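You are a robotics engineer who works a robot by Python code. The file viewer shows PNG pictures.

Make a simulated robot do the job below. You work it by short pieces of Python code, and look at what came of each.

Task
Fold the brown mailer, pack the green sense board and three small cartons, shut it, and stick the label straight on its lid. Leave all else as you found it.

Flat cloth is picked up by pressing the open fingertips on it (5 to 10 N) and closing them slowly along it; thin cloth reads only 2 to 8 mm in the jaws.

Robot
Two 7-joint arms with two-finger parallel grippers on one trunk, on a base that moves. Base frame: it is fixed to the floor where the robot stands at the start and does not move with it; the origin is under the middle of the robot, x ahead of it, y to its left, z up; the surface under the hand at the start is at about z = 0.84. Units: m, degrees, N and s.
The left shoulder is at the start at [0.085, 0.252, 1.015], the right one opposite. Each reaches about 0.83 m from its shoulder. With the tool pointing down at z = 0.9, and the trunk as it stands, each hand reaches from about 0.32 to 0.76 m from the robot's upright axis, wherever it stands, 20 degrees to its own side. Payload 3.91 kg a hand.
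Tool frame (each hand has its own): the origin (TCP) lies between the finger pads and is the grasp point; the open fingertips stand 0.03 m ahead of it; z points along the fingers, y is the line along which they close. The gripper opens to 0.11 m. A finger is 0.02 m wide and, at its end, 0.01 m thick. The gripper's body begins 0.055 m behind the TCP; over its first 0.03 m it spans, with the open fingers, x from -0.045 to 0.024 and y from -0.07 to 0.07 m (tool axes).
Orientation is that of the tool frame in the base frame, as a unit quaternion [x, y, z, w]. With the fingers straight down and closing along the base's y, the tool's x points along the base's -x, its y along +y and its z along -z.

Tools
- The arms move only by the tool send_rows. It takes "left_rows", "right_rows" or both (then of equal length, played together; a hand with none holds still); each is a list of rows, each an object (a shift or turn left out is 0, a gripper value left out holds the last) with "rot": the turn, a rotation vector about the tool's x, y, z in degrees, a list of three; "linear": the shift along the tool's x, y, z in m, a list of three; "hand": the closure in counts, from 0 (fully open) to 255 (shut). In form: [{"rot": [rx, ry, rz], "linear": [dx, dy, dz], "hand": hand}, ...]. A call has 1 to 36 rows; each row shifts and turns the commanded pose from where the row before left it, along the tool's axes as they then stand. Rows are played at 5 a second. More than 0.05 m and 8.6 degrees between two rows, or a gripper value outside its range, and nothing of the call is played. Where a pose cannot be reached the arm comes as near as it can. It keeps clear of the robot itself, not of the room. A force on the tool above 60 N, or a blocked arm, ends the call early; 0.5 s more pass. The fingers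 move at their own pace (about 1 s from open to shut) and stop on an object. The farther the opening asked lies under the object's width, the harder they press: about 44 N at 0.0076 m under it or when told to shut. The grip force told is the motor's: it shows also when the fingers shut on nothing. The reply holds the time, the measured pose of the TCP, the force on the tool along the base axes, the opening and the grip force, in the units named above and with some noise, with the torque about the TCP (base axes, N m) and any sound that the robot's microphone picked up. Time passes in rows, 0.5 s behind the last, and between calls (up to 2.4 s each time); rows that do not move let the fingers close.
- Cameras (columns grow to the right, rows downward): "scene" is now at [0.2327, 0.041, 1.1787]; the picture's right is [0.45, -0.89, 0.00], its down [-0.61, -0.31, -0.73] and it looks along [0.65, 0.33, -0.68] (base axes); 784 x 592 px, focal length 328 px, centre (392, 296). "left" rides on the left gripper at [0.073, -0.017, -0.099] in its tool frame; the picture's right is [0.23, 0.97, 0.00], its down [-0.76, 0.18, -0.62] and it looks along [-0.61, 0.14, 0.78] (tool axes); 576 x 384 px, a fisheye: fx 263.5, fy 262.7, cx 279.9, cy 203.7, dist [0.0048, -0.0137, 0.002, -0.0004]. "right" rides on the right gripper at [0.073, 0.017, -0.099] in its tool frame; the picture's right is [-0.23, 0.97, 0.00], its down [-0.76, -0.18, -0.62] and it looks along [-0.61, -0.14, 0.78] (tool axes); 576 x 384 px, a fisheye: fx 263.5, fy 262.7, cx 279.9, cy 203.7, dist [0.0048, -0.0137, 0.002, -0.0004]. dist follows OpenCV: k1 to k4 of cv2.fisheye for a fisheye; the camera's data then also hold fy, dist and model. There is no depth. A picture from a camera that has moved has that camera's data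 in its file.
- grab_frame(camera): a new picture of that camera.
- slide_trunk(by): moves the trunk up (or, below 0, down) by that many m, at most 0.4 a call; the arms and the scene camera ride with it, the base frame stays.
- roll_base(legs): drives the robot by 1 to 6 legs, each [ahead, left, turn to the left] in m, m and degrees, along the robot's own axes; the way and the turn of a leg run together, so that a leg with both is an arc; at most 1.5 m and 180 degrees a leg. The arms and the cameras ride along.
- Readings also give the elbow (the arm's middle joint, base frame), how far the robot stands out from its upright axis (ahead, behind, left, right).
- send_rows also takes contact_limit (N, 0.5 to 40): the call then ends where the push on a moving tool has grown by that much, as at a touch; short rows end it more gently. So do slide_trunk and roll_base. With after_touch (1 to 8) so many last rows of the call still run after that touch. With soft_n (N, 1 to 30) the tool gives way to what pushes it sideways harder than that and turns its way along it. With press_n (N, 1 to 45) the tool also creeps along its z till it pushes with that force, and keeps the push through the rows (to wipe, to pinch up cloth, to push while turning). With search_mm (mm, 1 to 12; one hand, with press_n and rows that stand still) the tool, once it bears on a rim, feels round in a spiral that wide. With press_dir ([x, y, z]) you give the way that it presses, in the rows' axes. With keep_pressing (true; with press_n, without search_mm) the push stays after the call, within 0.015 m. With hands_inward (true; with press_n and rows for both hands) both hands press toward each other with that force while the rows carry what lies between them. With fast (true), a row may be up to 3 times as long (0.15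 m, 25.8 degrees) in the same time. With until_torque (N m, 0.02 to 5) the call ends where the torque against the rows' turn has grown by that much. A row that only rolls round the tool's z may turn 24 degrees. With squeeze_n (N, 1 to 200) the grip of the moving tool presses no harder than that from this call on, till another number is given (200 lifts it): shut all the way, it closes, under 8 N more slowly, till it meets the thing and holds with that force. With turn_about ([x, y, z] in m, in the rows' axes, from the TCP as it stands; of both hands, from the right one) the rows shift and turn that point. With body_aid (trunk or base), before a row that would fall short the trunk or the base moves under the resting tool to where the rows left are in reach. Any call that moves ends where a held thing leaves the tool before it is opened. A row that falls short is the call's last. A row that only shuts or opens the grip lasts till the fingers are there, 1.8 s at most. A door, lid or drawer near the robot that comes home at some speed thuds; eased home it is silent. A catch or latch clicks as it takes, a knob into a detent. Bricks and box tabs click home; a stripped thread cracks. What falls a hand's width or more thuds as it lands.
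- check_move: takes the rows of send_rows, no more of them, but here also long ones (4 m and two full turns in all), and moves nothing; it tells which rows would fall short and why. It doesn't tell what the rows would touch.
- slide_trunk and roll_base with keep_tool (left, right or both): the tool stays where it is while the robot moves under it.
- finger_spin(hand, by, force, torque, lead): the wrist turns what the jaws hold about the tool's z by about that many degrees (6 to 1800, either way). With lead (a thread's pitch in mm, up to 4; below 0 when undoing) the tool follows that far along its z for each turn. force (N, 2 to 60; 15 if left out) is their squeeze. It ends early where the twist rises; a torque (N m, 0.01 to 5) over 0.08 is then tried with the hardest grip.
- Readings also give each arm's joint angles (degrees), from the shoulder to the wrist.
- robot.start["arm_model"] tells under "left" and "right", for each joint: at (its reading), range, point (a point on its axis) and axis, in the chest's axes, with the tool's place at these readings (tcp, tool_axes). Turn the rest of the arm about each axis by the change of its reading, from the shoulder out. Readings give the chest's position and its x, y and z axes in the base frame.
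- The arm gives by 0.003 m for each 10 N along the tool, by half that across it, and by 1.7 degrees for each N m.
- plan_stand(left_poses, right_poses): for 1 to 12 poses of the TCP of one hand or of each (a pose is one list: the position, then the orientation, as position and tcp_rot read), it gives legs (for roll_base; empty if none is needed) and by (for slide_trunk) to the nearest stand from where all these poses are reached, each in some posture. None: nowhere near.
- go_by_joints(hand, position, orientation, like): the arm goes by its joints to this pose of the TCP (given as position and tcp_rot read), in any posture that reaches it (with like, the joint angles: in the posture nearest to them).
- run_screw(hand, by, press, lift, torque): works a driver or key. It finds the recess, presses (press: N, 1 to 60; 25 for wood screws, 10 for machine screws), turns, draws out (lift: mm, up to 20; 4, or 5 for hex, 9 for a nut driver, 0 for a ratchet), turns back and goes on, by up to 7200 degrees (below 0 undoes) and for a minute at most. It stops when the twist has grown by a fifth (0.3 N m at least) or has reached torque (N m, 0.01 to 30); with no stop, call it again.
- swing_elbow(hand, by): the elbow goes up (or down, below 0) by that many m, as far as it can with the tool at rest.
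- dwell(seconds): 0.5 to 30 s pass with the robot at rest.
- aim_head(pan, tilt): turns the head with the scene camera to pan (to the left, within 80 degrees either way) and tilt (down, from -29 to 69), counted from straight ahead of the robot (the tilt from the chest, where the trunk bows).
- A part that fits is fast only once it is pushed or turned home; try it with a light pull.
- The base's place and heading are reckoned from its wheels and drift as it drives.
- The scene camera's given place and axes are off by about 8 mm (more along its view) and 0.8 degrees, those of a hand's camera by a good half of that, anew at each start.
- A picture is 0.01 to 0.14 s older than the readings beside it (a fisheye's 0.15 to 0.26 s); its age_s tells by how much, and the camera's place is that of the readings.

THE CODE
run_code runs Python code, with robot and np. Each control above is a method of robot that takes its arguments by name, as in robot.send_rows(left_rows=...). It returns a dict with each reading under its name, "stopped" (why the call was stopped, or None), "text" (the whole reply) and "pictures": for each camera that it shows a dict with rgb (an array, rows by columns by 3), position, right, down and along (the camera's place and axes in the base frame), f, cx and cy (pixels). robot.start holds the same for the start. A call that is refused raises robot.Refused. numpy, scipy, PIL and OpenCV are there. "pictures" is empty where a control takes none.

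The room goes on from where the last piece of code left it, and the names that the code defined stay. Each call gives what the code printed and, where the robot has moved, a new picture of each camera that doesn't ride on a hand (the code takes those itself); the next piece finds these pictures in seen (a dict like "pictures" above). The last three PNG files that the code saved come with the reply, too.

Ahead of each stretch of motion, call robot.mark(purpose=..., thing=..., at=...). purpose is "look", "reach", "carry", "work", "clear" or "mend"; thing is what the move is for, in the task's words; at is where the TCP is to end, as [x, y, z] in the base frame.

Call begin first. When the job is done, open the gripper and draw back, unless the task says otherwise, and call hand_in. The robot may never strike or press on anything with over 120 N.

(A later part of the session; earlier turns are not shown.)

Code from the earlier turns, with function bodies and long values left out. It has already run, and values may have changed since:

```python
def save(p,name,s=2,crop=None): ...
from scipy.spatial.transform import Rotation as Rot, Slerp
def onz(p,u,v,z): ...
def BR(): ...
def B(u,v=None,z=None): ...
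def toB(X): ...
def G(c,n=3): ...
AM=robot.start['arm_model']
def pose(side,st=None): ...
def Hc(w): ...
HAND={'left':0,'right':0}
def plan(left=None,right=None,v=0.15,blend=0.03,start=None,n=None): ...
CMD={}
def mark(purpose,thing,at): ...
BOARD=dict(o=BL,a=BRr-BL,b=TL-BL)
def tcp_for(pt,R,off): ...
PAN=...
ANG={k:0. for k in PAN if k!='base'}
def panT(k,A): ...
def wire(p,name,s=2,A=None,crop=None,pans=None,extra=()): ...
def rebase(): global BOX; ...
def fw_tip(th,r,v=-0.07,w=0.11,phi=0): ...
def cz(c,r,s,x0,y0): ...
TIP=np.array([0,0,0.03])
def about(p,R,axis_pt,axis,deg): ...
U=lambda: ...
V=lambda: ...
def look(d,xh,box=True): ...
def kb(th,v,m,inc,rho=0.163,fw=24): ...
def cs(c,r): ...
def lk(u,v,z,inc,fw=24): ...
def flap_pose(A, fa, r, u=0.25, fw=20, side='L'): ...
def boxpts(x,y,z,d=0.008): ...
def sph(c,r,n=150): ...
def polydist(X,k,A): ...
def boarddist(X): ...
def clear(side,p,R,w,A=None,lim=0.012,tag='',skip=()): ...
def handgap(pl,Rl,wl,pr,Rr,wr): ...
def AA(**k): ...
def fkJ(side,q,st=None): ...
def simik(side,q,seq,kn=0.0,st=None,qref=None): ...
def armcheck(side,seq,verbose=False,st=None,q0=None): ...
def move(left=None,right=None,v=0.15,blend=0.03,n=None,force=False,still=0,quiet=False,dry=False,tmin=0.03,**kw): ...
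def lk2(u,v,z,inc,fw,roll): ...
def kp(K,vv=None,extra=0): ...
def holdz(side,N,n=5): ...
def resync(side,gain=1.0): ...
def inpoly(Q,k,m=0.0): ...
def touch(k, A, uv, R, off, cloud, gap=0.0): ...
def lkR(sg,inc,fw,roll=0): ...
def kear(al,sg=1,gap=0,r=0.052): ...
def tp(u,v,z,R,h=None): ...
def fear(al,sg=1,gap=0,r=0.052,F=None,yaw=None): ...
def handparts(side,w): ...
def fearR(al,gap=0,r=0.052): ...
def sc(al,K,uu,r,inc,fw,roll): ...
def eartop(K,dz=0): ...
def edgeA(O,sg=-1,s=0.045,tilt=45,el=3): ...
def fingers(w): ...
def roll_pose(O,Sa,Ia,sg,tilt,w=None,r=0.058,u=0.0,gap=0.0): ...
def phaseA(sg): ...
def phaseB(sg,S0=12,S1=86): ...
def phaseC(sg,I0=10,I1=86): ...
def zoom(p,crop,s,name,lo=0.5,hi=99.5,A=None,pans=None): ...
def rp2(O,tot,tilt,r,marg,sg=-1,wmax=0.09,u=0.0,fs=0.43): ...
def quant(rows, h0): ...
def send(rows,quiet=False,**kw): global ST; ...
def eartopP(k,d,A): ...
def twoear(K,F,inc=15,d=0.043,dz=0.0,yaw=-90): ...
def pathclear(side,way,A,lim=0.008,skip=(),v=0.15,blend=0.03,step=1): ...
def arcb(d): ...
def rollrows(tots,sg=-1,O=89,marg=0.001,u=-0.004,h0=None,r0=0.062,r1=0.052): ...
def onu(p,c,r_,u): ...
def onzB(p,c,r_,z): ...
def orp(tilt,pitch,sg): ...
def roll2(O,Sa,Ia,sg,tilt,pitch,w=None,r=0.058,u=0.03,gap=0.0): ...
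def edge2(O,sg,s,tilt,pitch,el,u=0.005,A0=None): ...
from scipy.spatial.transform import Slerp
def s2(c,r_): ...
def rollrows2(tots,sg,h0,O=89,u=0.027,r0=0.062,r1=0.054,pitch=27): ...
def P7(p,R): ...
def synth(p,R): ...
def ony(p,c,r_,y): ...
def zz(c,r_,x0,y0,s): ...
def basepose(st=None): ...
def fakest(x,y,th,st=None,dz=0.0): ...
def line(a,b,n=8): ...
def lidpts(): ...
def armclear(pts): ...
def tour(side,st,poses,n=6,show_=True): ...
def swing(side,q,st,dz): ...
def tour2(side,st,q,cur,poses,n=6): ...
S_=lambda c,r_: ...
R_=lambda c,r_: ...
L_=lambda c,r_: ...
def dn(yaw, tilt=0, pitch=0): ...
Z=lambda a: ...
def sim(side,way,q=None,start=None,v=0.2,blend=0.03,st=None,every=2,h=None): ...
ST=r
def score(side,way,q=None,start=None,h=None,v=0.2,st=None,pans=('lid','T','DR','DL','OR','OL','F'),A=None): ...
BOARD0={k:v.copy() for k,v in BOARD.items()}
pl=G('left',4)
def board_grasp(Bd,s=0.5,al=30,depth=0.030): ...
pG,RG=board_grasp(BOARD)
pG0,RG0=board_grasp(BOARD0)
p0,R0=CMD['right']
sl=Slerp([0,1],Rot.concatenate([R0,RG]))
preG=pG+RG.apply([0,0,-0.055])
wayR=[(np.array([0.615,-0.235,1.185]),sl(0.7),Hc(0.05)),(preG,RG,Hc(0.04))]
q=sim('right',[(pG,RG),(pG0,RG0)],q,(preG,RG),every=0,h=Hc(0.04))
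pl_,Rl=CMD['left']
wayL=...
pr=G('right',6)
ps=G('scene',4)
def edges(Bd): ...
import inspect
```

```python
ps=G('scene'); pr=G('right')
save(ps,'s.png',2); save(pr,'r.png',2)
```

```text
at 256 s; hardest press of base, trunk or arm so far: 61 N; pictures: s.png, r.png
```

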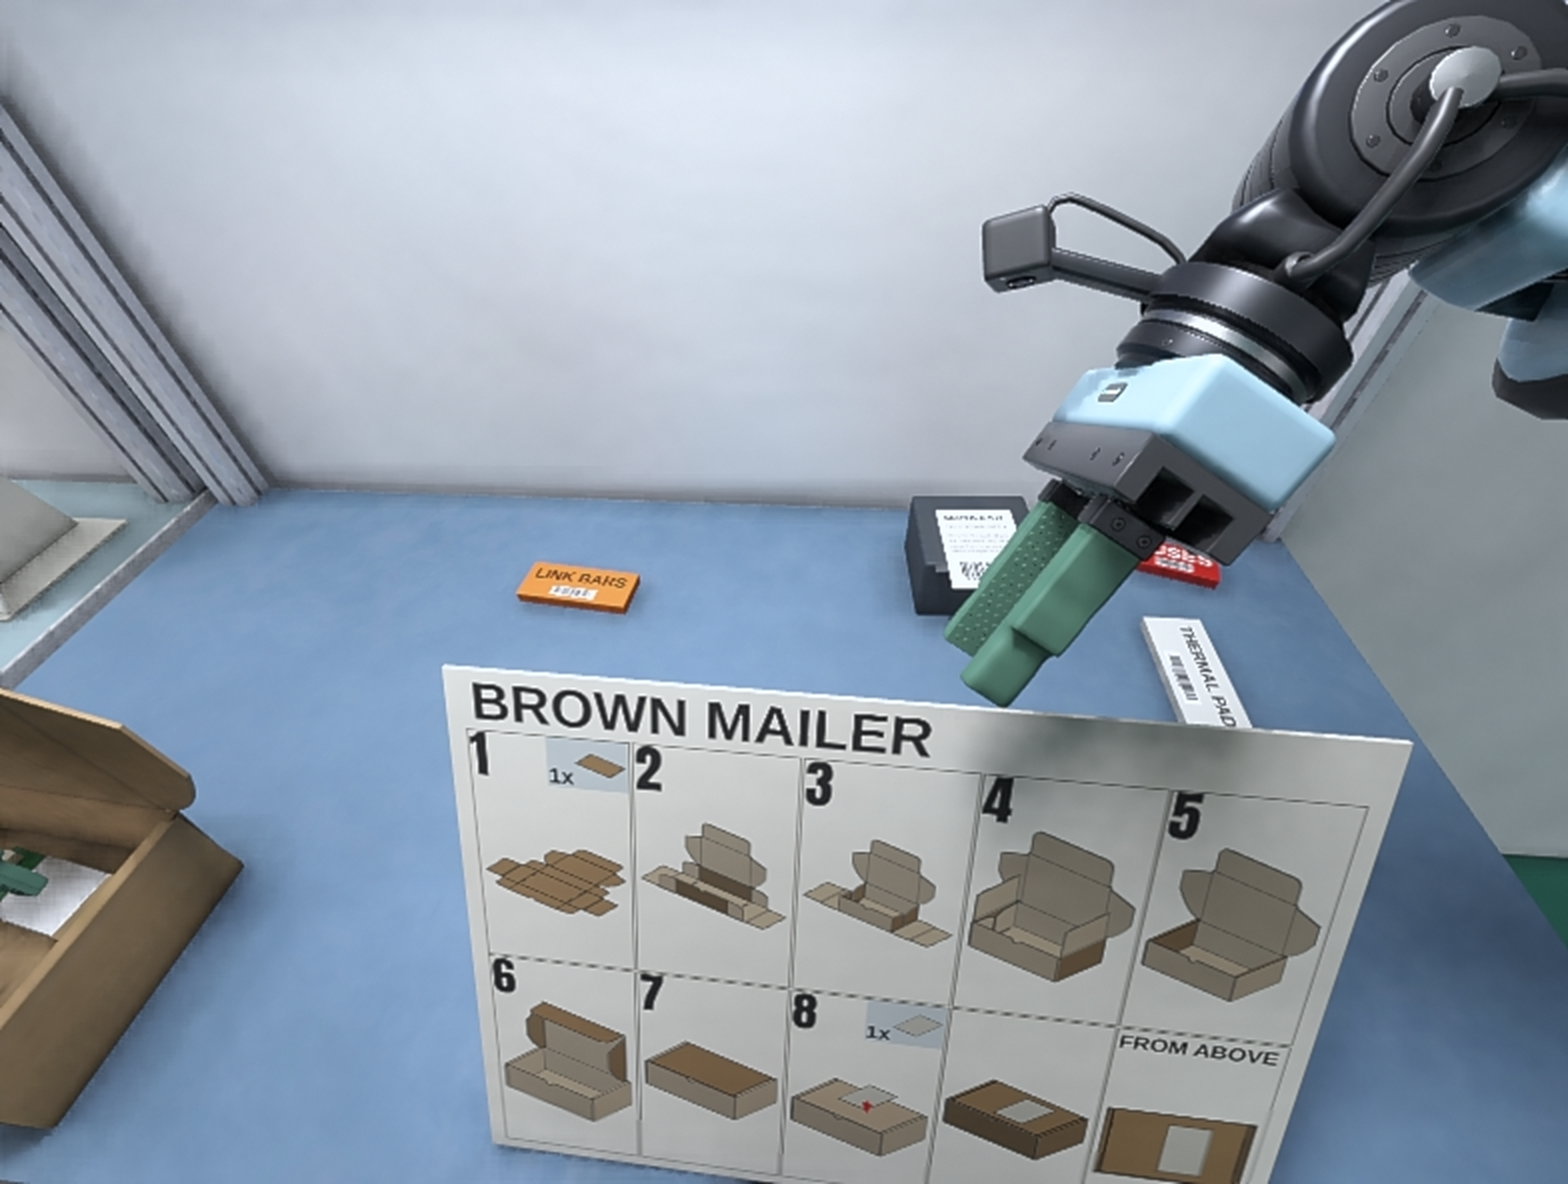

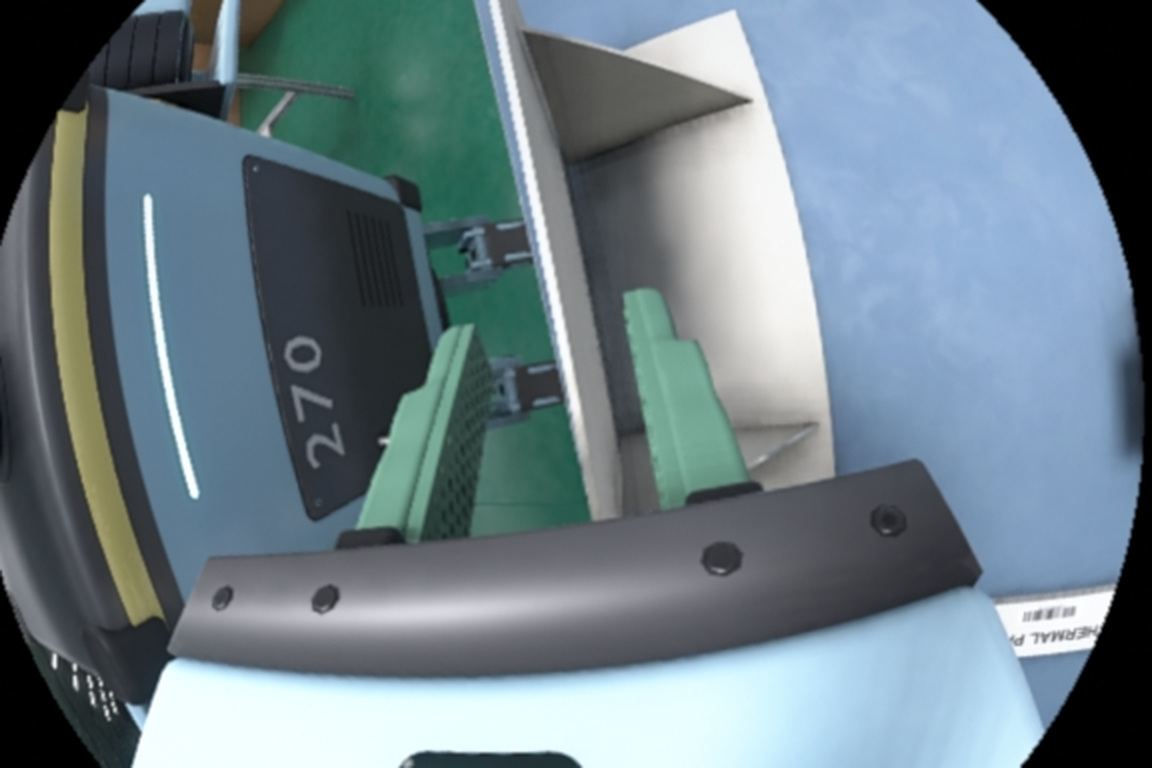

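```python
mark('mend','instruction board',pG)
r=move(right=[(pG,RG,0.04)],v=0.06,force=True)
pr=G('right'); wire(pr,'r.png',2,pans=[],extra=edges(BOARD))
ps=G('scene'); wire(ps,'s.png',2,pans=[],extra=edges(BOARD)+edges(BOARD0))
```

```text
right p [0.5785, -0.1616, 1.1033] B [ 0.1106 -0.6154  0.2623] F [0.7, -1.0, -0.1] T [-0.02, -0.02, -0.02] w 0.11 g 0.2 q [127.5, 35.8, -95.4, 112.6, -42.4, 65.7, -13.5]
   >> right joints allow a turn about the tool's z of: [230.0, -180.0] | hardest press of base, trunk or arm so far: 61 N | stops so far: 2, the hardest at 63 N
   err right [0.6 0.6 0.8] mm [0.3 0.2 0.1] elbow [0.5594, -0.548, 1.2469]
at 257 s; hardest press of base, trunk or arm so far: 61 N; pictures: scene, r.png, s.png
```

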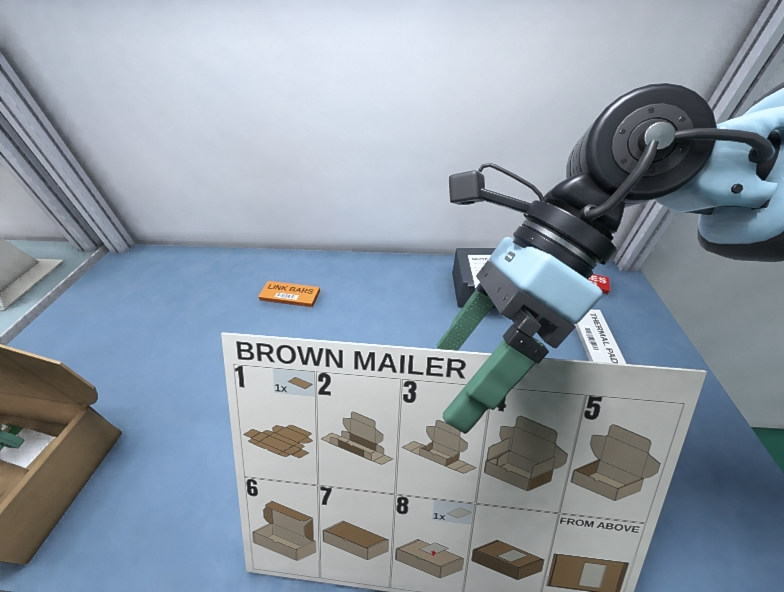

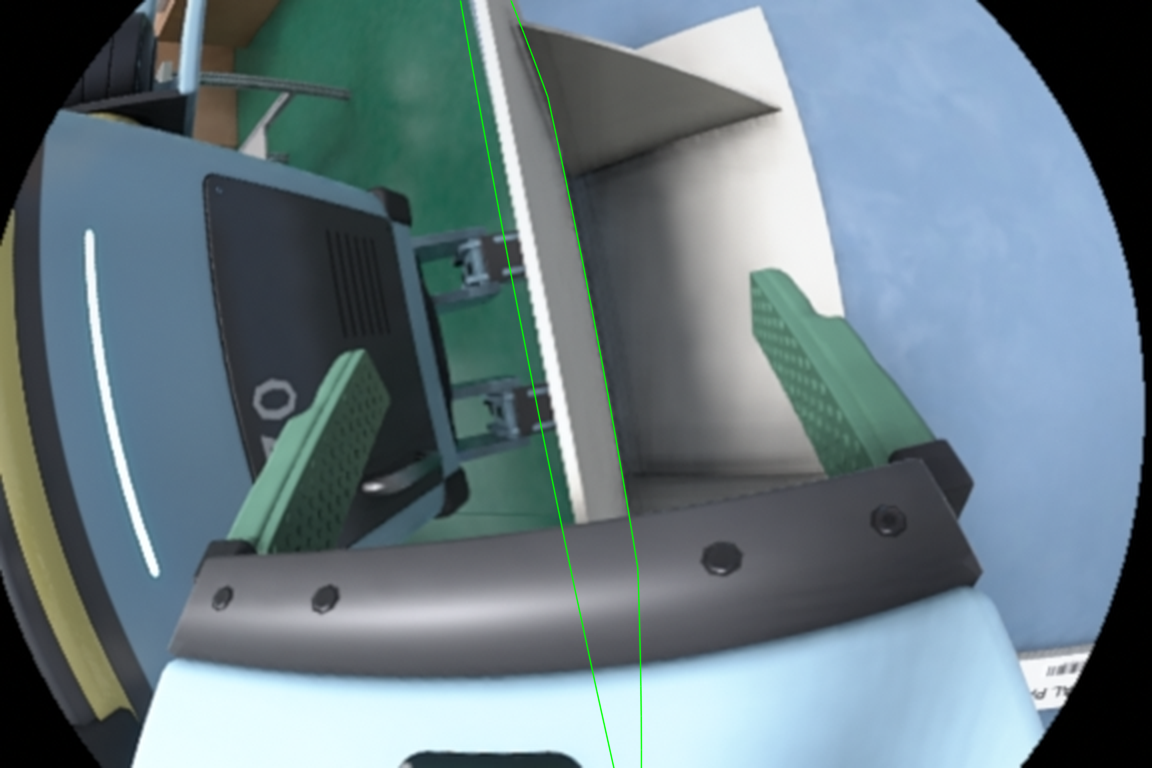

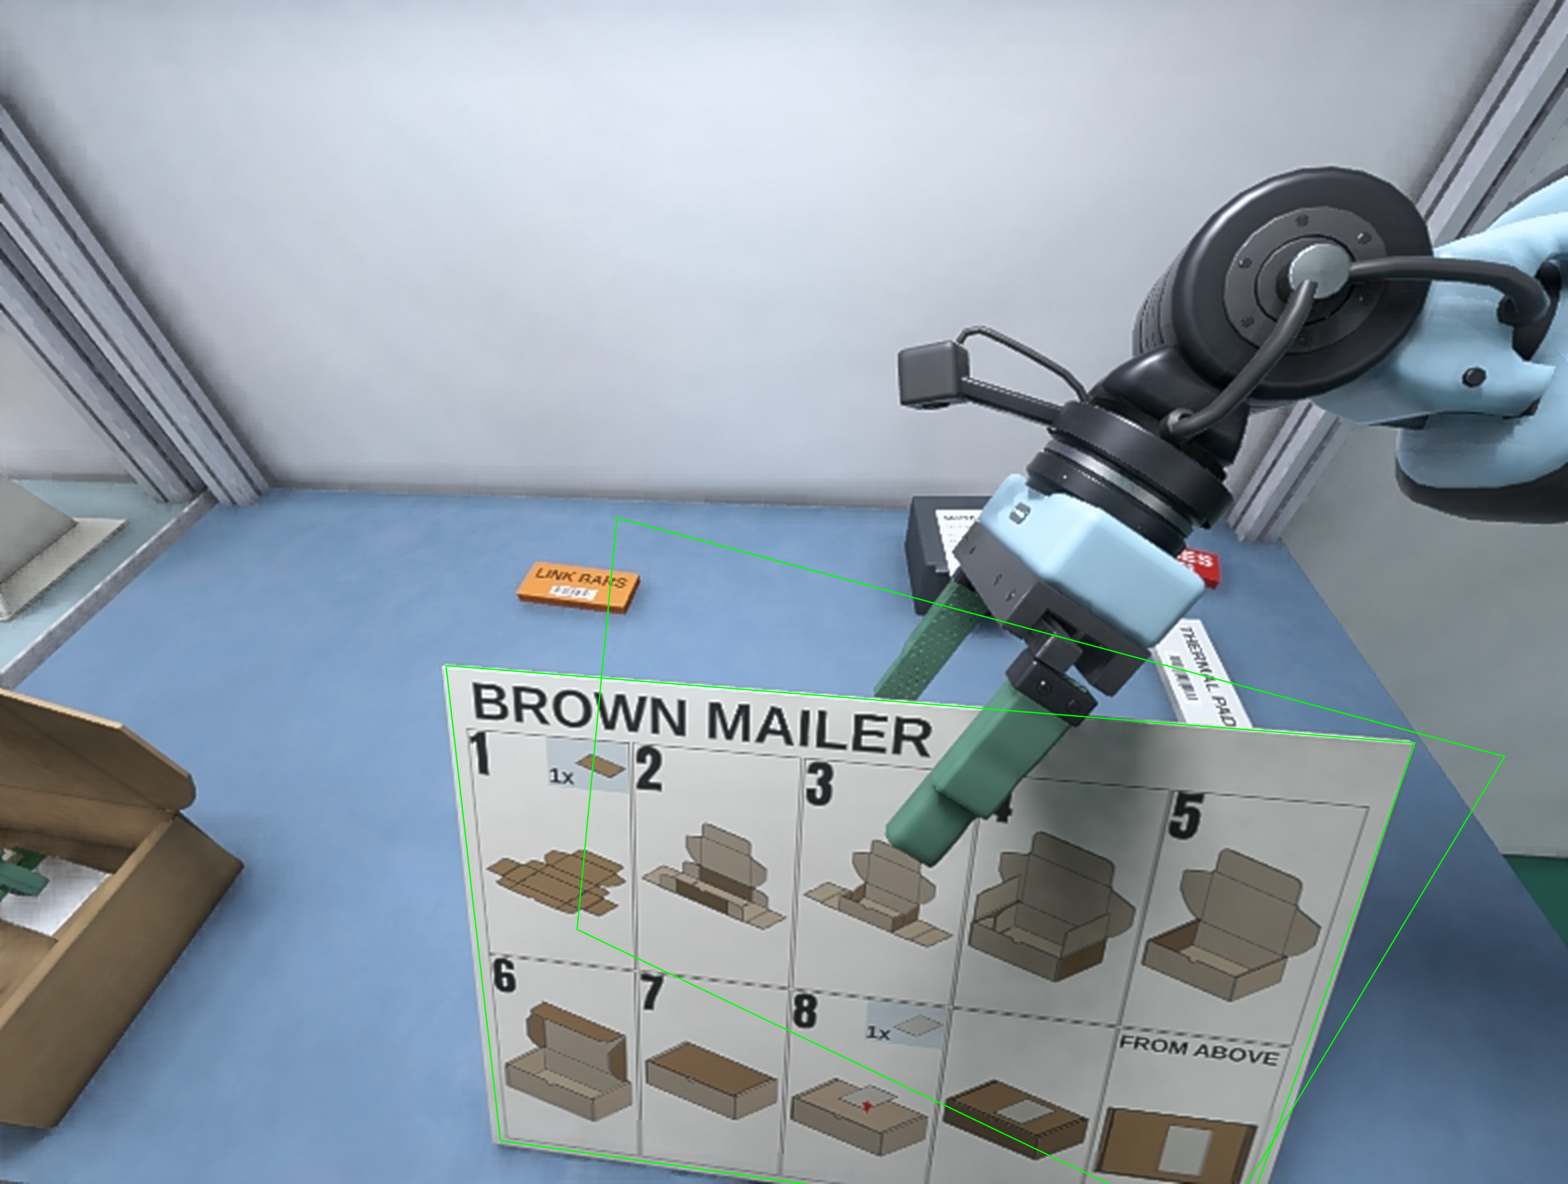

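```python
r=send({'right_rows':[{'linear':[0,0.001,0],'hand':200},{'linear':[0,0.001,0]},{'linear':[0,0,0]},{'linear':[0,0,0],'hand':255},{'linear':[0,0,0]},{'linear':[0,0,0]}]},squeeze_n=35)
pr=G('right'); wire(pr,'r.png',2,pans=[],extra=edges(BOARD))
ps=G('scene'); wire(ps,'s.png',2,pans=[],extra=edges(BOARD)+edges(BOARD0))
```

```text
right p [0.5793, -0.1629, 1.1031] B [ 0.1114 -0.6167  0.2621] F [0.4, -0.1, 0.2] T [-0.03, 0.28, -0.02] w 0.0026 g 43.1 q [127.2, 35.9, -95.3, 112.1, -42.0, 66.2, -13.9]
   >> right joints allow a turn about the tool's z of: [230.0, -180.0] | hardest press of base, trunk or arm so far: 61 N | stops so far: 2, the hardest at 63 N
at 262 s; hardest press of base, trunk or arm so far: 61 N; pictures: scene, r.png, s.png
```

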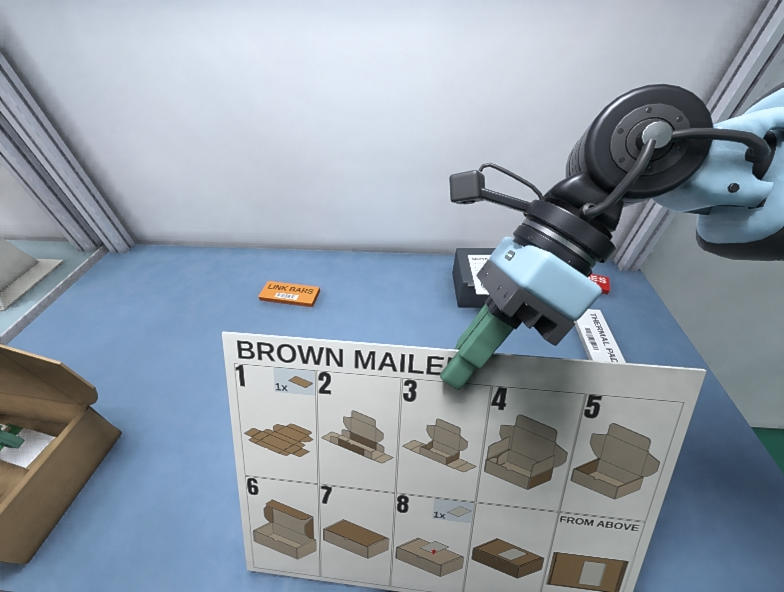

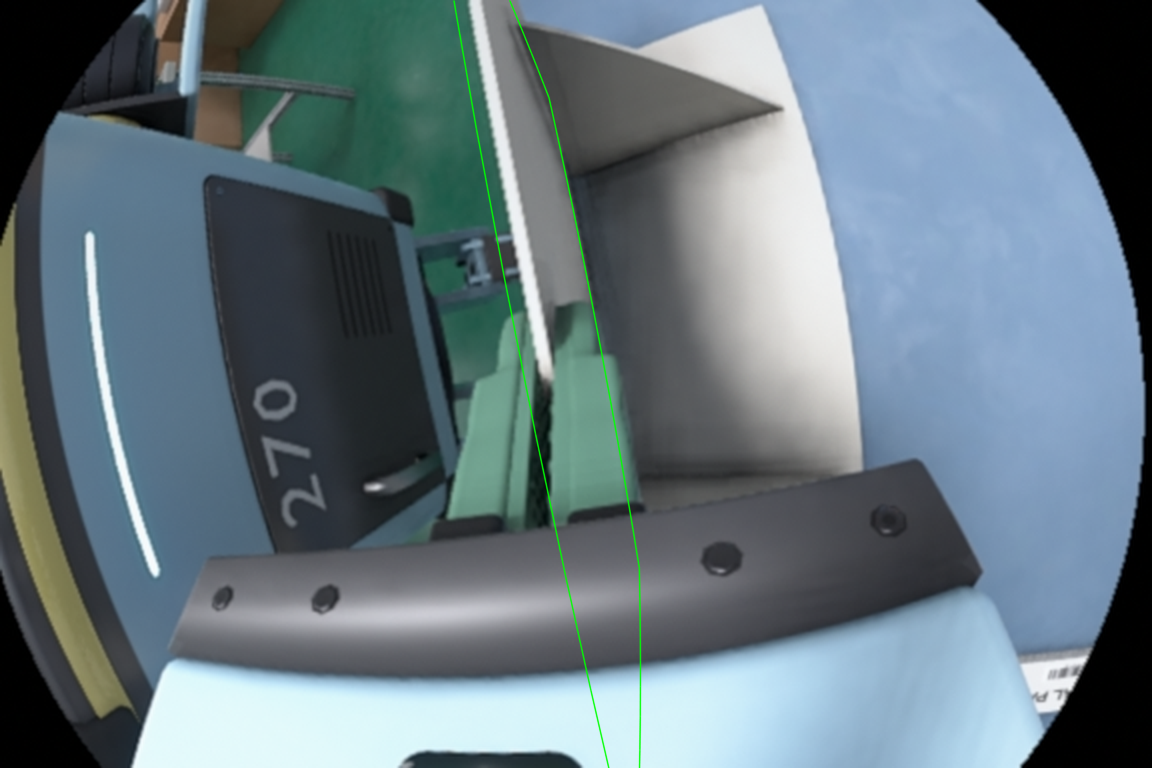

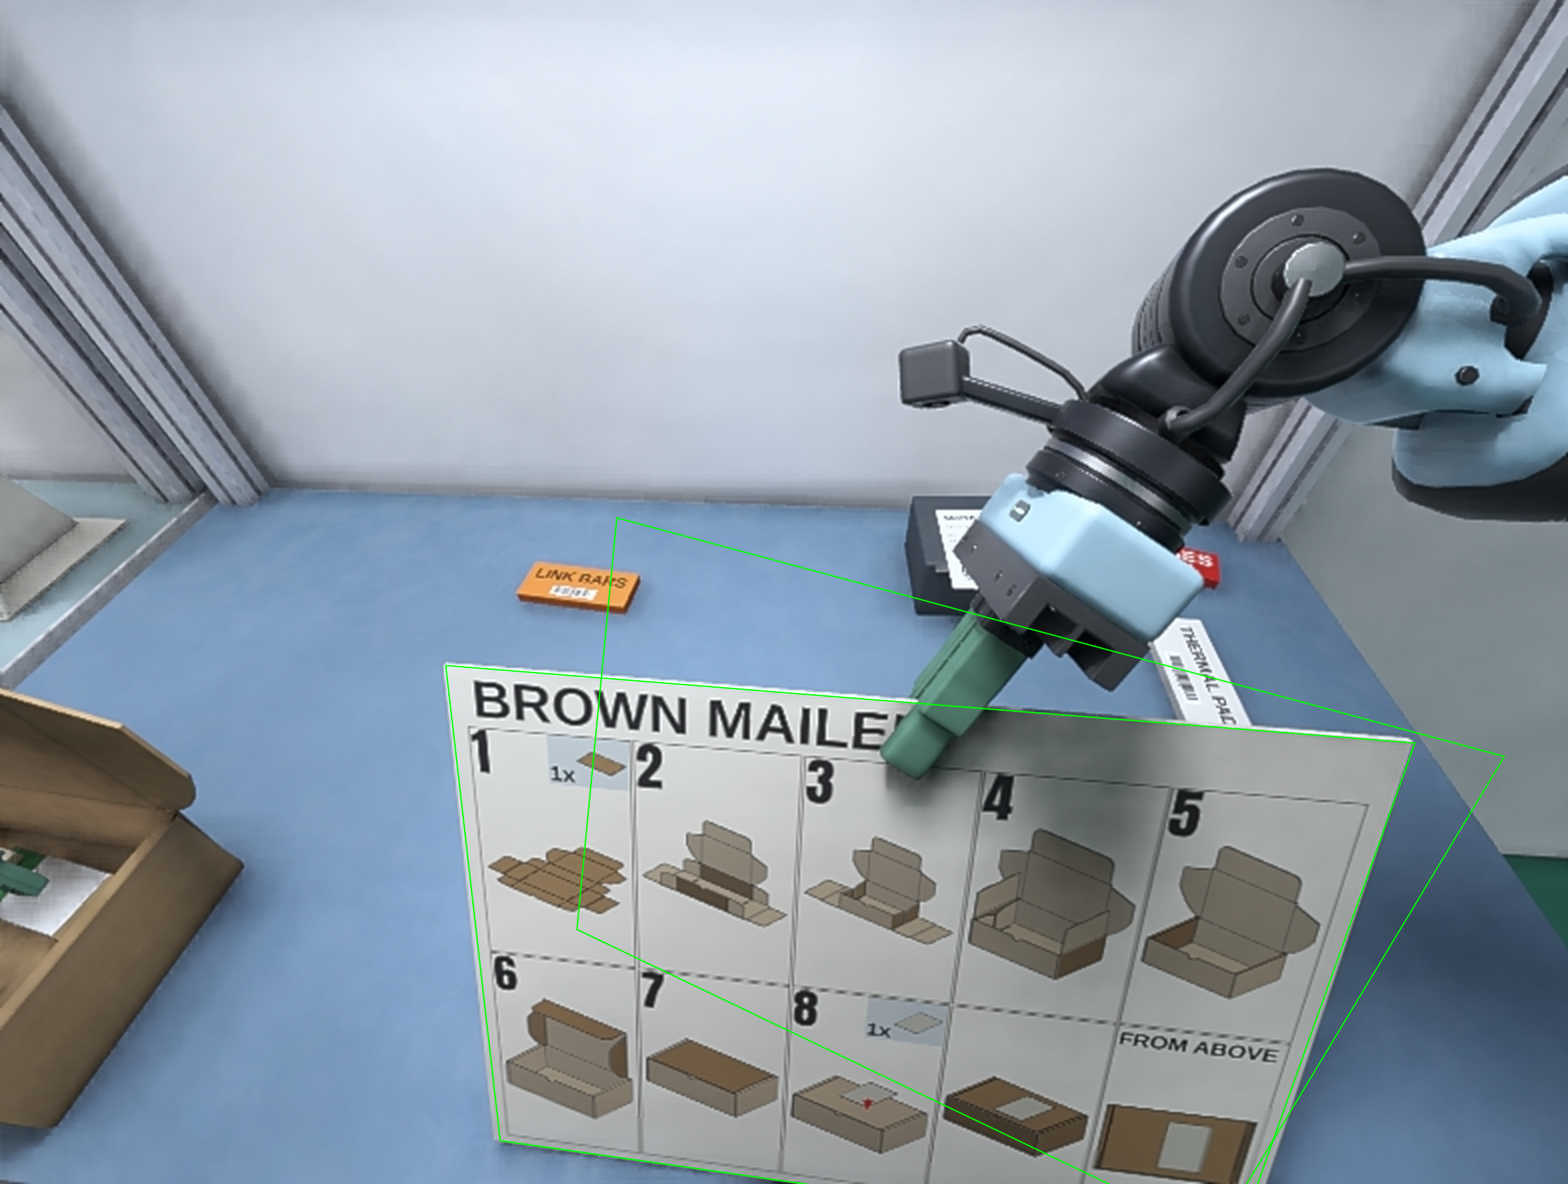

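```python
resync('right')
p,R=pose('right'); dR=RG0*RG.inv()
pT=pG0+dR.apply(p-pG); RT=dR*R
mark('mend','instruction board',pT)
Rm=Slerp([0,1],Rot.from_quat([R.as_quat(),RT.as_quat()]))
up=np.array([0,0,0.004])
r=move(right=[(p+up+0.08*(pT-p),Rm(0.08)),(p+0.92*(pT-p)+up,Rm(0.92)),(pT,RT)],v=0.04,blend=0.008,force=True,still=2,contact_limit=25)
ps=G('scene'); wire(ps,'s.png',2,pans=[],extra=edges(BOARD0))
```

```text
CHECK: every row is in reach [('right', np.float64(0.291), np.float64(0.075), np.float64(0.001))]
right p [0.6308, -0.2013, 1.1017] B [ 0.1645 -0.6529  0.2607] F [0.9, -1.8, 1.4] T [0.24, 0.12, 0.14] w 0.0026 g 44.5 q [128.0, 43.4, -98.3, 110.3, -45.0, 62.6, -8.2]
   >> right joints allow a turn about the tool's z of: [220.0, -180.0] | hardest press of base, trunk or arm so far: 61 N | stops so far: 2, the hardest at 63 N
   err right [ 1.4  1.2 -1.4] mm [-0.  -0.1  0.4] elbow [0.531, -0.5861, 1.2442]
at 265 s; hardest press of base, trunk or arm so far: 61 N; pictures: scene, s.png
```

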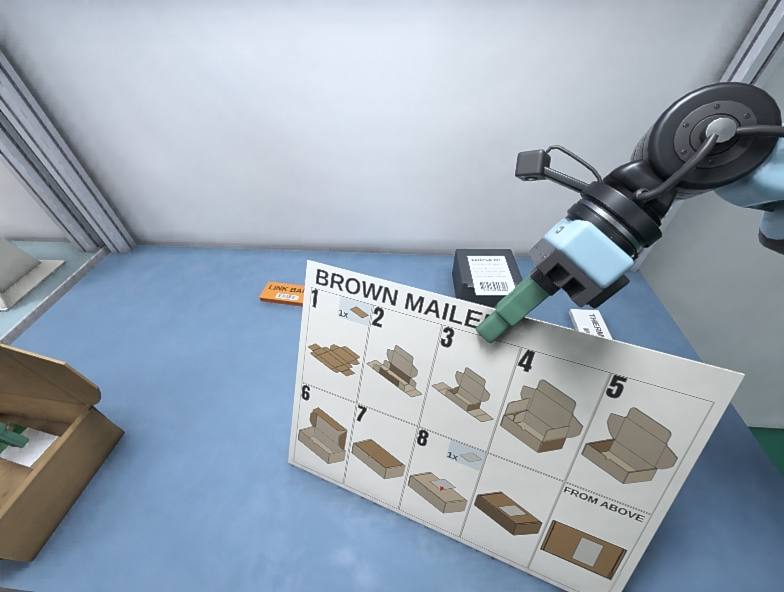

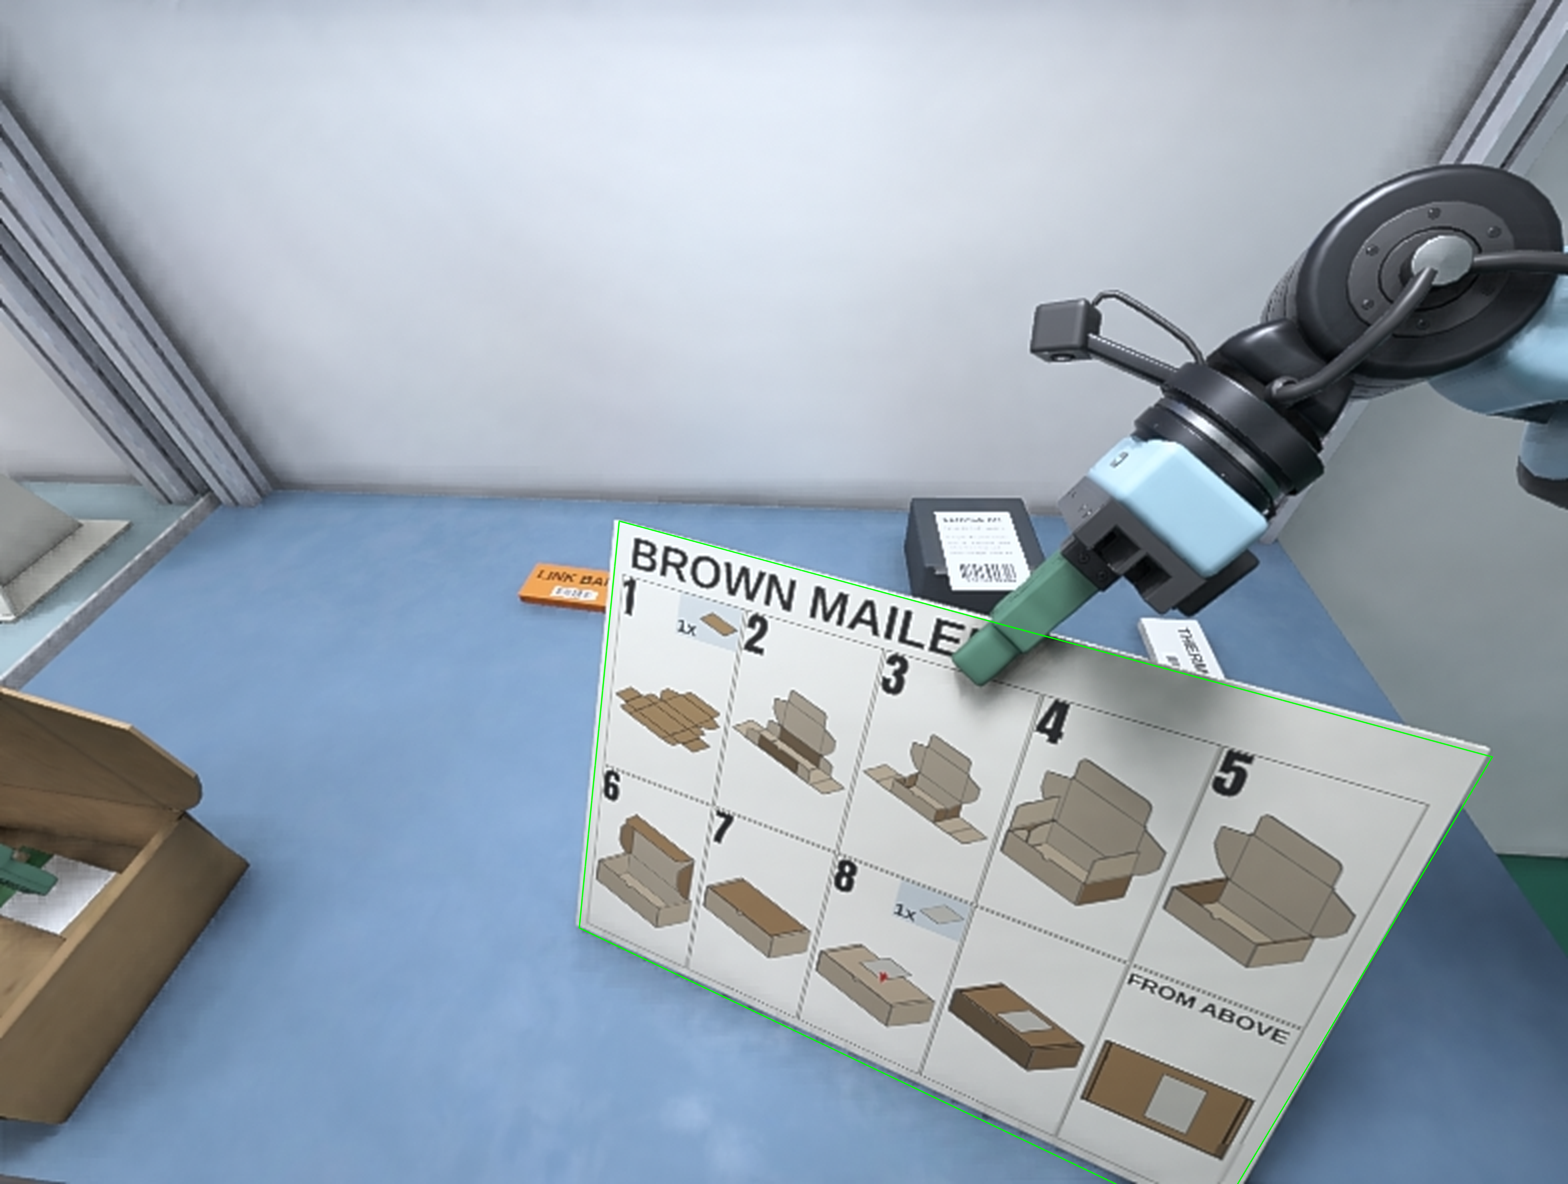

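```python
BOARD=dict(BOARD0)
print(ST['chest position'],ST['chest axes'],ST['robot x, y, heading'])
o=simik('right',ST['right_joint angles'],[pose('right')+(0,)])
pts=o[0][1]; print(np.round(pts,3)); print([round(float(np.linalg.norm(pts[a]-pts[b])),3) for a,b in[(1,3),(3,5)]], np.linalg.norm(pts[5]-pose('right')[0]))
print([k for k in ST.keys()])
ps=G('scene'); wire(ps,'s.png',3,crop=(0,250,300,592))
```

```text
[0.2557, -0.1324, 1.1883] [[0.9261, 0.0141, -0.3769], [-0.0152, 0.9999, 0.0001], [0.3769, 0.0057, 0.9263]] [0.2224, -0.1303, 1.3]
[[ 0.277 -0.314  1.181]
 [ 0.278 -0.384  1.181]
 [ 0.349 -0.451  1.2  ]
 [ 0.536 -0.586  1.247]
 [ 0.601 -0.507  1.25 ]
 [ 0.683 -0.315  1.245]
 [ 0.668 -0.282  1.203]]
[0.334, 0.309] 0.1900034505312809
['stopped', 'text', 'time_s', 'left_position', 'left_tcp_rot', 'left_force', 'left_mean force', 'left_torque', 'left_width', 'left_grip_force', 'left_joint angles', 'left_elbow', 'right_position', 'right_tcp_rot', 'right_force', 'right_mean force', 'right_torque', 'right_width', 'right_grip_force', 'right_joint angles', 'right_elbow', "right joints allow a turn about the tool's z of", 'trunk travel left (down, up)', 'robot x, y, heading', 'stands out', 'chest position', 'chest axes', 'head pan, tilt', 'hardest press of base, trunk or arm so far', 'stops so far', 'pictures']
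at 265 s; hardest press of base, trunk or arm so far: 61 N; pictures: s.png
```

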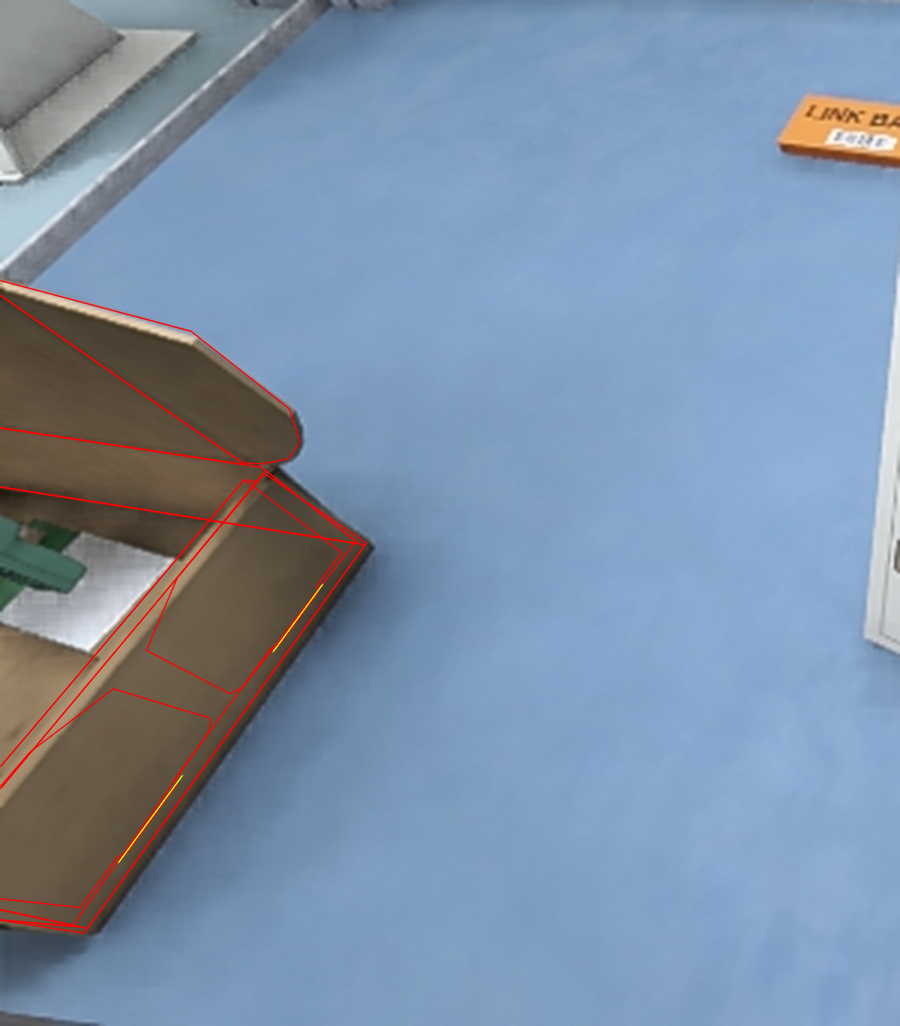

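```python
from scipy.spatial import cKDTree
def quad(o,a,b,d=0.006):
    na=max(2,int(np.linalg.norm(a)/d)+1); nb=max(2,int(np.linalg.norm(b)/d)+1)
    s,t=np.meshgrid(np.linspace(0,1,na),np.linspace(0,1,nb)); return o+s.reshape(-1,1)*a+t.reshape(-1,1)*b
def panpts(k,A,d=0.005):
    o=np.array(PAN[k][3]); lo,hi=o.min(0),o.max(0); Q=quad(np.array([lo[0],lo[1],0]),np.array([hi[0]-lo[0],0,0]),np.array([0,hi[1]-lo[1],0]),d)
    E=np.concatenate([a+(b-a)*np.linspace(0,1,max(2,int(np.linalg.norm(b-a)/d)+1))[:,None] for a,b in zip(o,np.roll(o,-1,0))])
    Q=np.concatenate([Q[inpoly(Q,k)],np.c_[E,np.zeros(len(E))]]); R,t=panT(k,A); return Q@R.T+t
DISP=dict(x=(0.883,1.02),y=(-0.314,-0.198),z=0.913)
LAB=np.array([[0.962,-0.211,0.918],[0.973,-0.29,0.918],[0.848,-0.296,0.918],[0.84,-0.22,0.918]])
def obstacles(A=None):
    A=A or ANG; o,a,b=BOARD['o'],BOARD['a'],BOARD['b']; bk=np.array([b[0],b[1],0]); bk=bk/np.linalg.norm(bk)*0.19
    gus=np.concatenate([quad(o+a*s+b*t,bk*(1-t/0.8),np.zeros(3)) for s in(0.12,0.88) for t in np.linspace(0,0.79,30)])
    O={'board':np.concatenate([quad(o,a,b),quad(o,a,bk,0.01),gus]),
       'lid':np.concatenate([panpts(k,A) for k in('lid','T','DL','DR')]),
       'tray':np.concatenate([panpts(k,A) for k in('F','K','OL','OR','IL','IR','SL','SR')]),
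       'disp':np.concatenate([boxpts(DISP['x'],DISP['y'],(0.841,DISP['z']),0.008),quad(LAB[0],LAB[1]-LAB[0],LAB[3]-LAB[0])]),
       'wall':np.concatenate([quad(np.array([1.05,-0.7,0.84]),np.array([0,1.4,0]),np.array([0,0,0.8]),0.015),boxpts((0.99,1.05),(-0.68,-0.6),(0.84,1.6),0.015),boxpts((0.97,1.05),(0.6,0.74),(0.84,1.6),0.015)])}
    return {k:cKDTree(v) for k,v in O.items()}
OB=obstacles()
def itempts(c,R,dims): return c+R.apply(boxpts((-dims[0]/2,dims[0]/2),(-dims[1]/2,dims[1]/2),(-dims[2]/2,dims[2]/2),0.007))
def intool(X,p,R): return R.inv().apply(X-p)
def armX(pts):
    f=np.linspace(0,1,12)[:,None]; X=np.concatenate([pts[3]+(pts[5]-pts[3])*f,pts[1]+(pts[3]-pts[1])*f]); rad=np.concatenate([np.interp(f[:,0],[0,0.4,0.55,0.8,1],[0.06,0.05,0.075,0.07,0.06]),np.full(12,0.06)]); return X,rad
_HP={}
def HP(side,w):
    k=(side,round(w,3))
    if k not in _HP: _HP[k]=np.concatenate(list(handparts(side,w).values()))[::2]
    return _HP[k]
def full(side,way,q=None,start=None,h=None,st=None,held=None,v=0.2,blend=0.03,ob=None,pr=True,every=0,n=None):
    st=st or ST; h0=HAND[side]; ob=ob or OB
    if h is not None: HAND[side]=h
    rows,seqs=plan(way if side=='left' else None,way if side=='right' else None,v,blend,{side:start or pose(side,st)},n); HAND[side]=h0
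    o=simik(side,q if q is not None else st[side+'_joint angles'],seqs[side],st=st); m={}; rng=np.array(AM[side]['range']); jm=999
    for i,(a,w) in enumerate(zip(o,seqs[side])):
        X,rad=armX(a[1]); H=w[0]+w[1].apply(HP(side,0.11*(1-w[2]/255))); cur={}
        for k,T in ob.items():
            cur['arm-'+k]=(T.query(X)[0]-rad).min(); cur['hand-'+k]=T.query(H,distance_upper_bound=0.1)[0].min()
            if held is not None: cur['item-'+k]=T.query(w[0]+w[1].apply(held),distance_upper_bound=0.1)[0].min()
        ex=0.3575+(0.6365-X[:,1])*0.0342-0.008
        cur['arm-bench']=(np.hypot(np.maximum(ex-X[:,0],0),np.maximum(X[:,2]-0.841,0))-rad).min()
        for k,d in cur.items():
            if d<m.get(k,(9,))[0]: m[k]=(d,i)
        jm=min(jm,np.minimum(a[0]-rng[:,0],rng[:,1]-a[0]).min())
        if every and i%every==0: print('   ',i,w[0].round(3),a[0].round(0),'elb',a[1][3].round(2),{k:int(1e3*d) for k,d in cur.items() if d<0.04})
    err=max(a[2] for a in o)
    if pr: print(side,len(o),'rows',{k:(int(1e3*d),i) for k,(d,i) in m.items() if d<0.06},'jm %.0f err %.3f'%(jm,err),'q',o[-1][0].round(0),'elb',o[-1][1][3].round(2))
    return o[-1][0],m,jm,err
RED=dict(c=np.array([0.976,-0.479,0.8485]),yaw=74.4,d=(0.091,0.048,0.015))
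WHT=dict(c=np.array([0.812,-0.452,0.847]),yaw=1.3,d=(0.152,0.057,0.012))
ORG=dict(c=np.array([0.878,0.160,0.848]),yaw=86.3,d=(0.12,0.051,0.014))
p,R=pose('right'); pw=p+R.apply([0,0,-0.05])
for nm,Rg in [('ends cam near p%d'%pt,Z(-15.6)*dn(0,0,pt)) for pt in(15,25,35)]+[('ends cam far p%d'%pt,Z(-15.6)*dn(-180,0,pt)) for pt in(15,25,35)]+[('across p0 t%d'%t,Z(-15.6)*dn(-90,t,0)) for t in(0,-15,15,30)]:
    pg=tcp_for(np.array([0.976,-0.479,0.847]),Rg,TIP); pre=pg+Rg.apply([0,0,-0.07]); Rm=Slerp([0,1],Rot.from_quat([R.as_quat(),Rg.as_quat()]))
    print(nm); full('right',[(pw,R,Hc(0.03)),(np.array([0.76,-0.33,1.14]),Rm(0.4),Hc(0.07)),(pre,Rg,0),(pg,Rg,0)],h=Hc(0.03))
print(robot.plan_stand(right_poses=[list(tcp_for(np.array([0.976,-0.479,0.847]),Z(-15.6)*dn(-90),TIP))+list((Z(-15.6)*dn(-90)).as_quat())])['text'])
```

```text
ends cam near p15
right 20 rows {'arm-board': (-13, 19), 'hand-board': (9, 2), 'hand-wall': (35, 19)} jm 2 err 0.020 q [ 101.   10.  -98.    4.  -83.   64. -169.] elb [ 0.6  -0.43  1.12]
ends cam near p25
right 21 rows {'arm-board': (37, 20), 'hand-board': (9, 2), 'hand-wall': (49, 20)} jm 17 err 0.000 q [ 104.   24. -104.   36.  -95.   52. -145.] elb [ 0.59 -0.49  1.13]
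ends cam near p35
right 22 rows {'hand-board': (9, 2), 'hand-wall': (50, 21)} jm 19 err 0.000 q [ 106.   31. -112.   53. -110.   43. -124.] elb [ 0.58 -0.52  1.14]
ends cam far p15
right 19 rows {'arm-board': (-10, 18), 'hand-board': (10, 0), 'hand-wall': (12, 18)} jm 3 err 0.020 q [ 102.   10. -116.    5.  -64.   64.   11.] elb [ 0.6  -0.44  1.12]
ends cam far p25
right 19 rows {'arm-board': (36, 18), 'hand-board': (10, 0), 'hand-wall': (39, 18)} jm 22 err 0.000 q [ 109.   22. -121.   36.  -79.   47.   34.] elb [ 0.6  -0.48  1.15]
ends cam far p35
right 19 rows {'hand-board': (10, 0), 'hand-wall': (50, 18)} jm 19 err 0.000 q [ 112.   28. -125.   53. -100.   37.   58.] elb [ 0.59 -0.51  1.16]
across p0 t0
right 19 rows {'arm-board': (-24, 18), 'hand-board': (10, 0), 'hand-wall': (2, 15)} jm 12 err 0.077 q [ 106.   15. -109.   14.  -67.   80.  -76.] elb [ 0.61 -0.41  1.13]
across p0 t-15
right 19 rows {'arm-board': (-11, 18), 'hand-board': (10, 0), 'arm-wall': (53, 15), 'hand-wall': (6, 15)} jm 10 err 0.072 q [ 104.   19. -101.   12.  -59.   78.  -84.] elb [ 0.6  -0.43  1.12]
across p0 t15
right 19 rows {'arm-board': (-28, 18), 'hand-board': (10, 0), 'hand-wall': (0, 18), 'hand-disp': (50, 18)} jm 17 err 0.091 q [ 108.   12. -116.   19.  -75.   84.  -67.] elb [ 0.61 -0.39  1.13]
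across p0 t30
right 19 rows {'arm-board': (-19, 18), 'hand-board': (10, 0), 'hand-wall': (1, 15), 'hand-disp': (14, 18)} jm 8 err 0.109 q [ 106.    3. -123.   10.  -81.   89.  -65.] elb [ 0.61 -0.4   1.14]
legs: [[0.075, -0.075, 0.0], [0.0, 0.0, 15.0]]
by: 0.0
at 265 s; hardest press of base, trunk or arm so far: 61 N; pictures: scene
```

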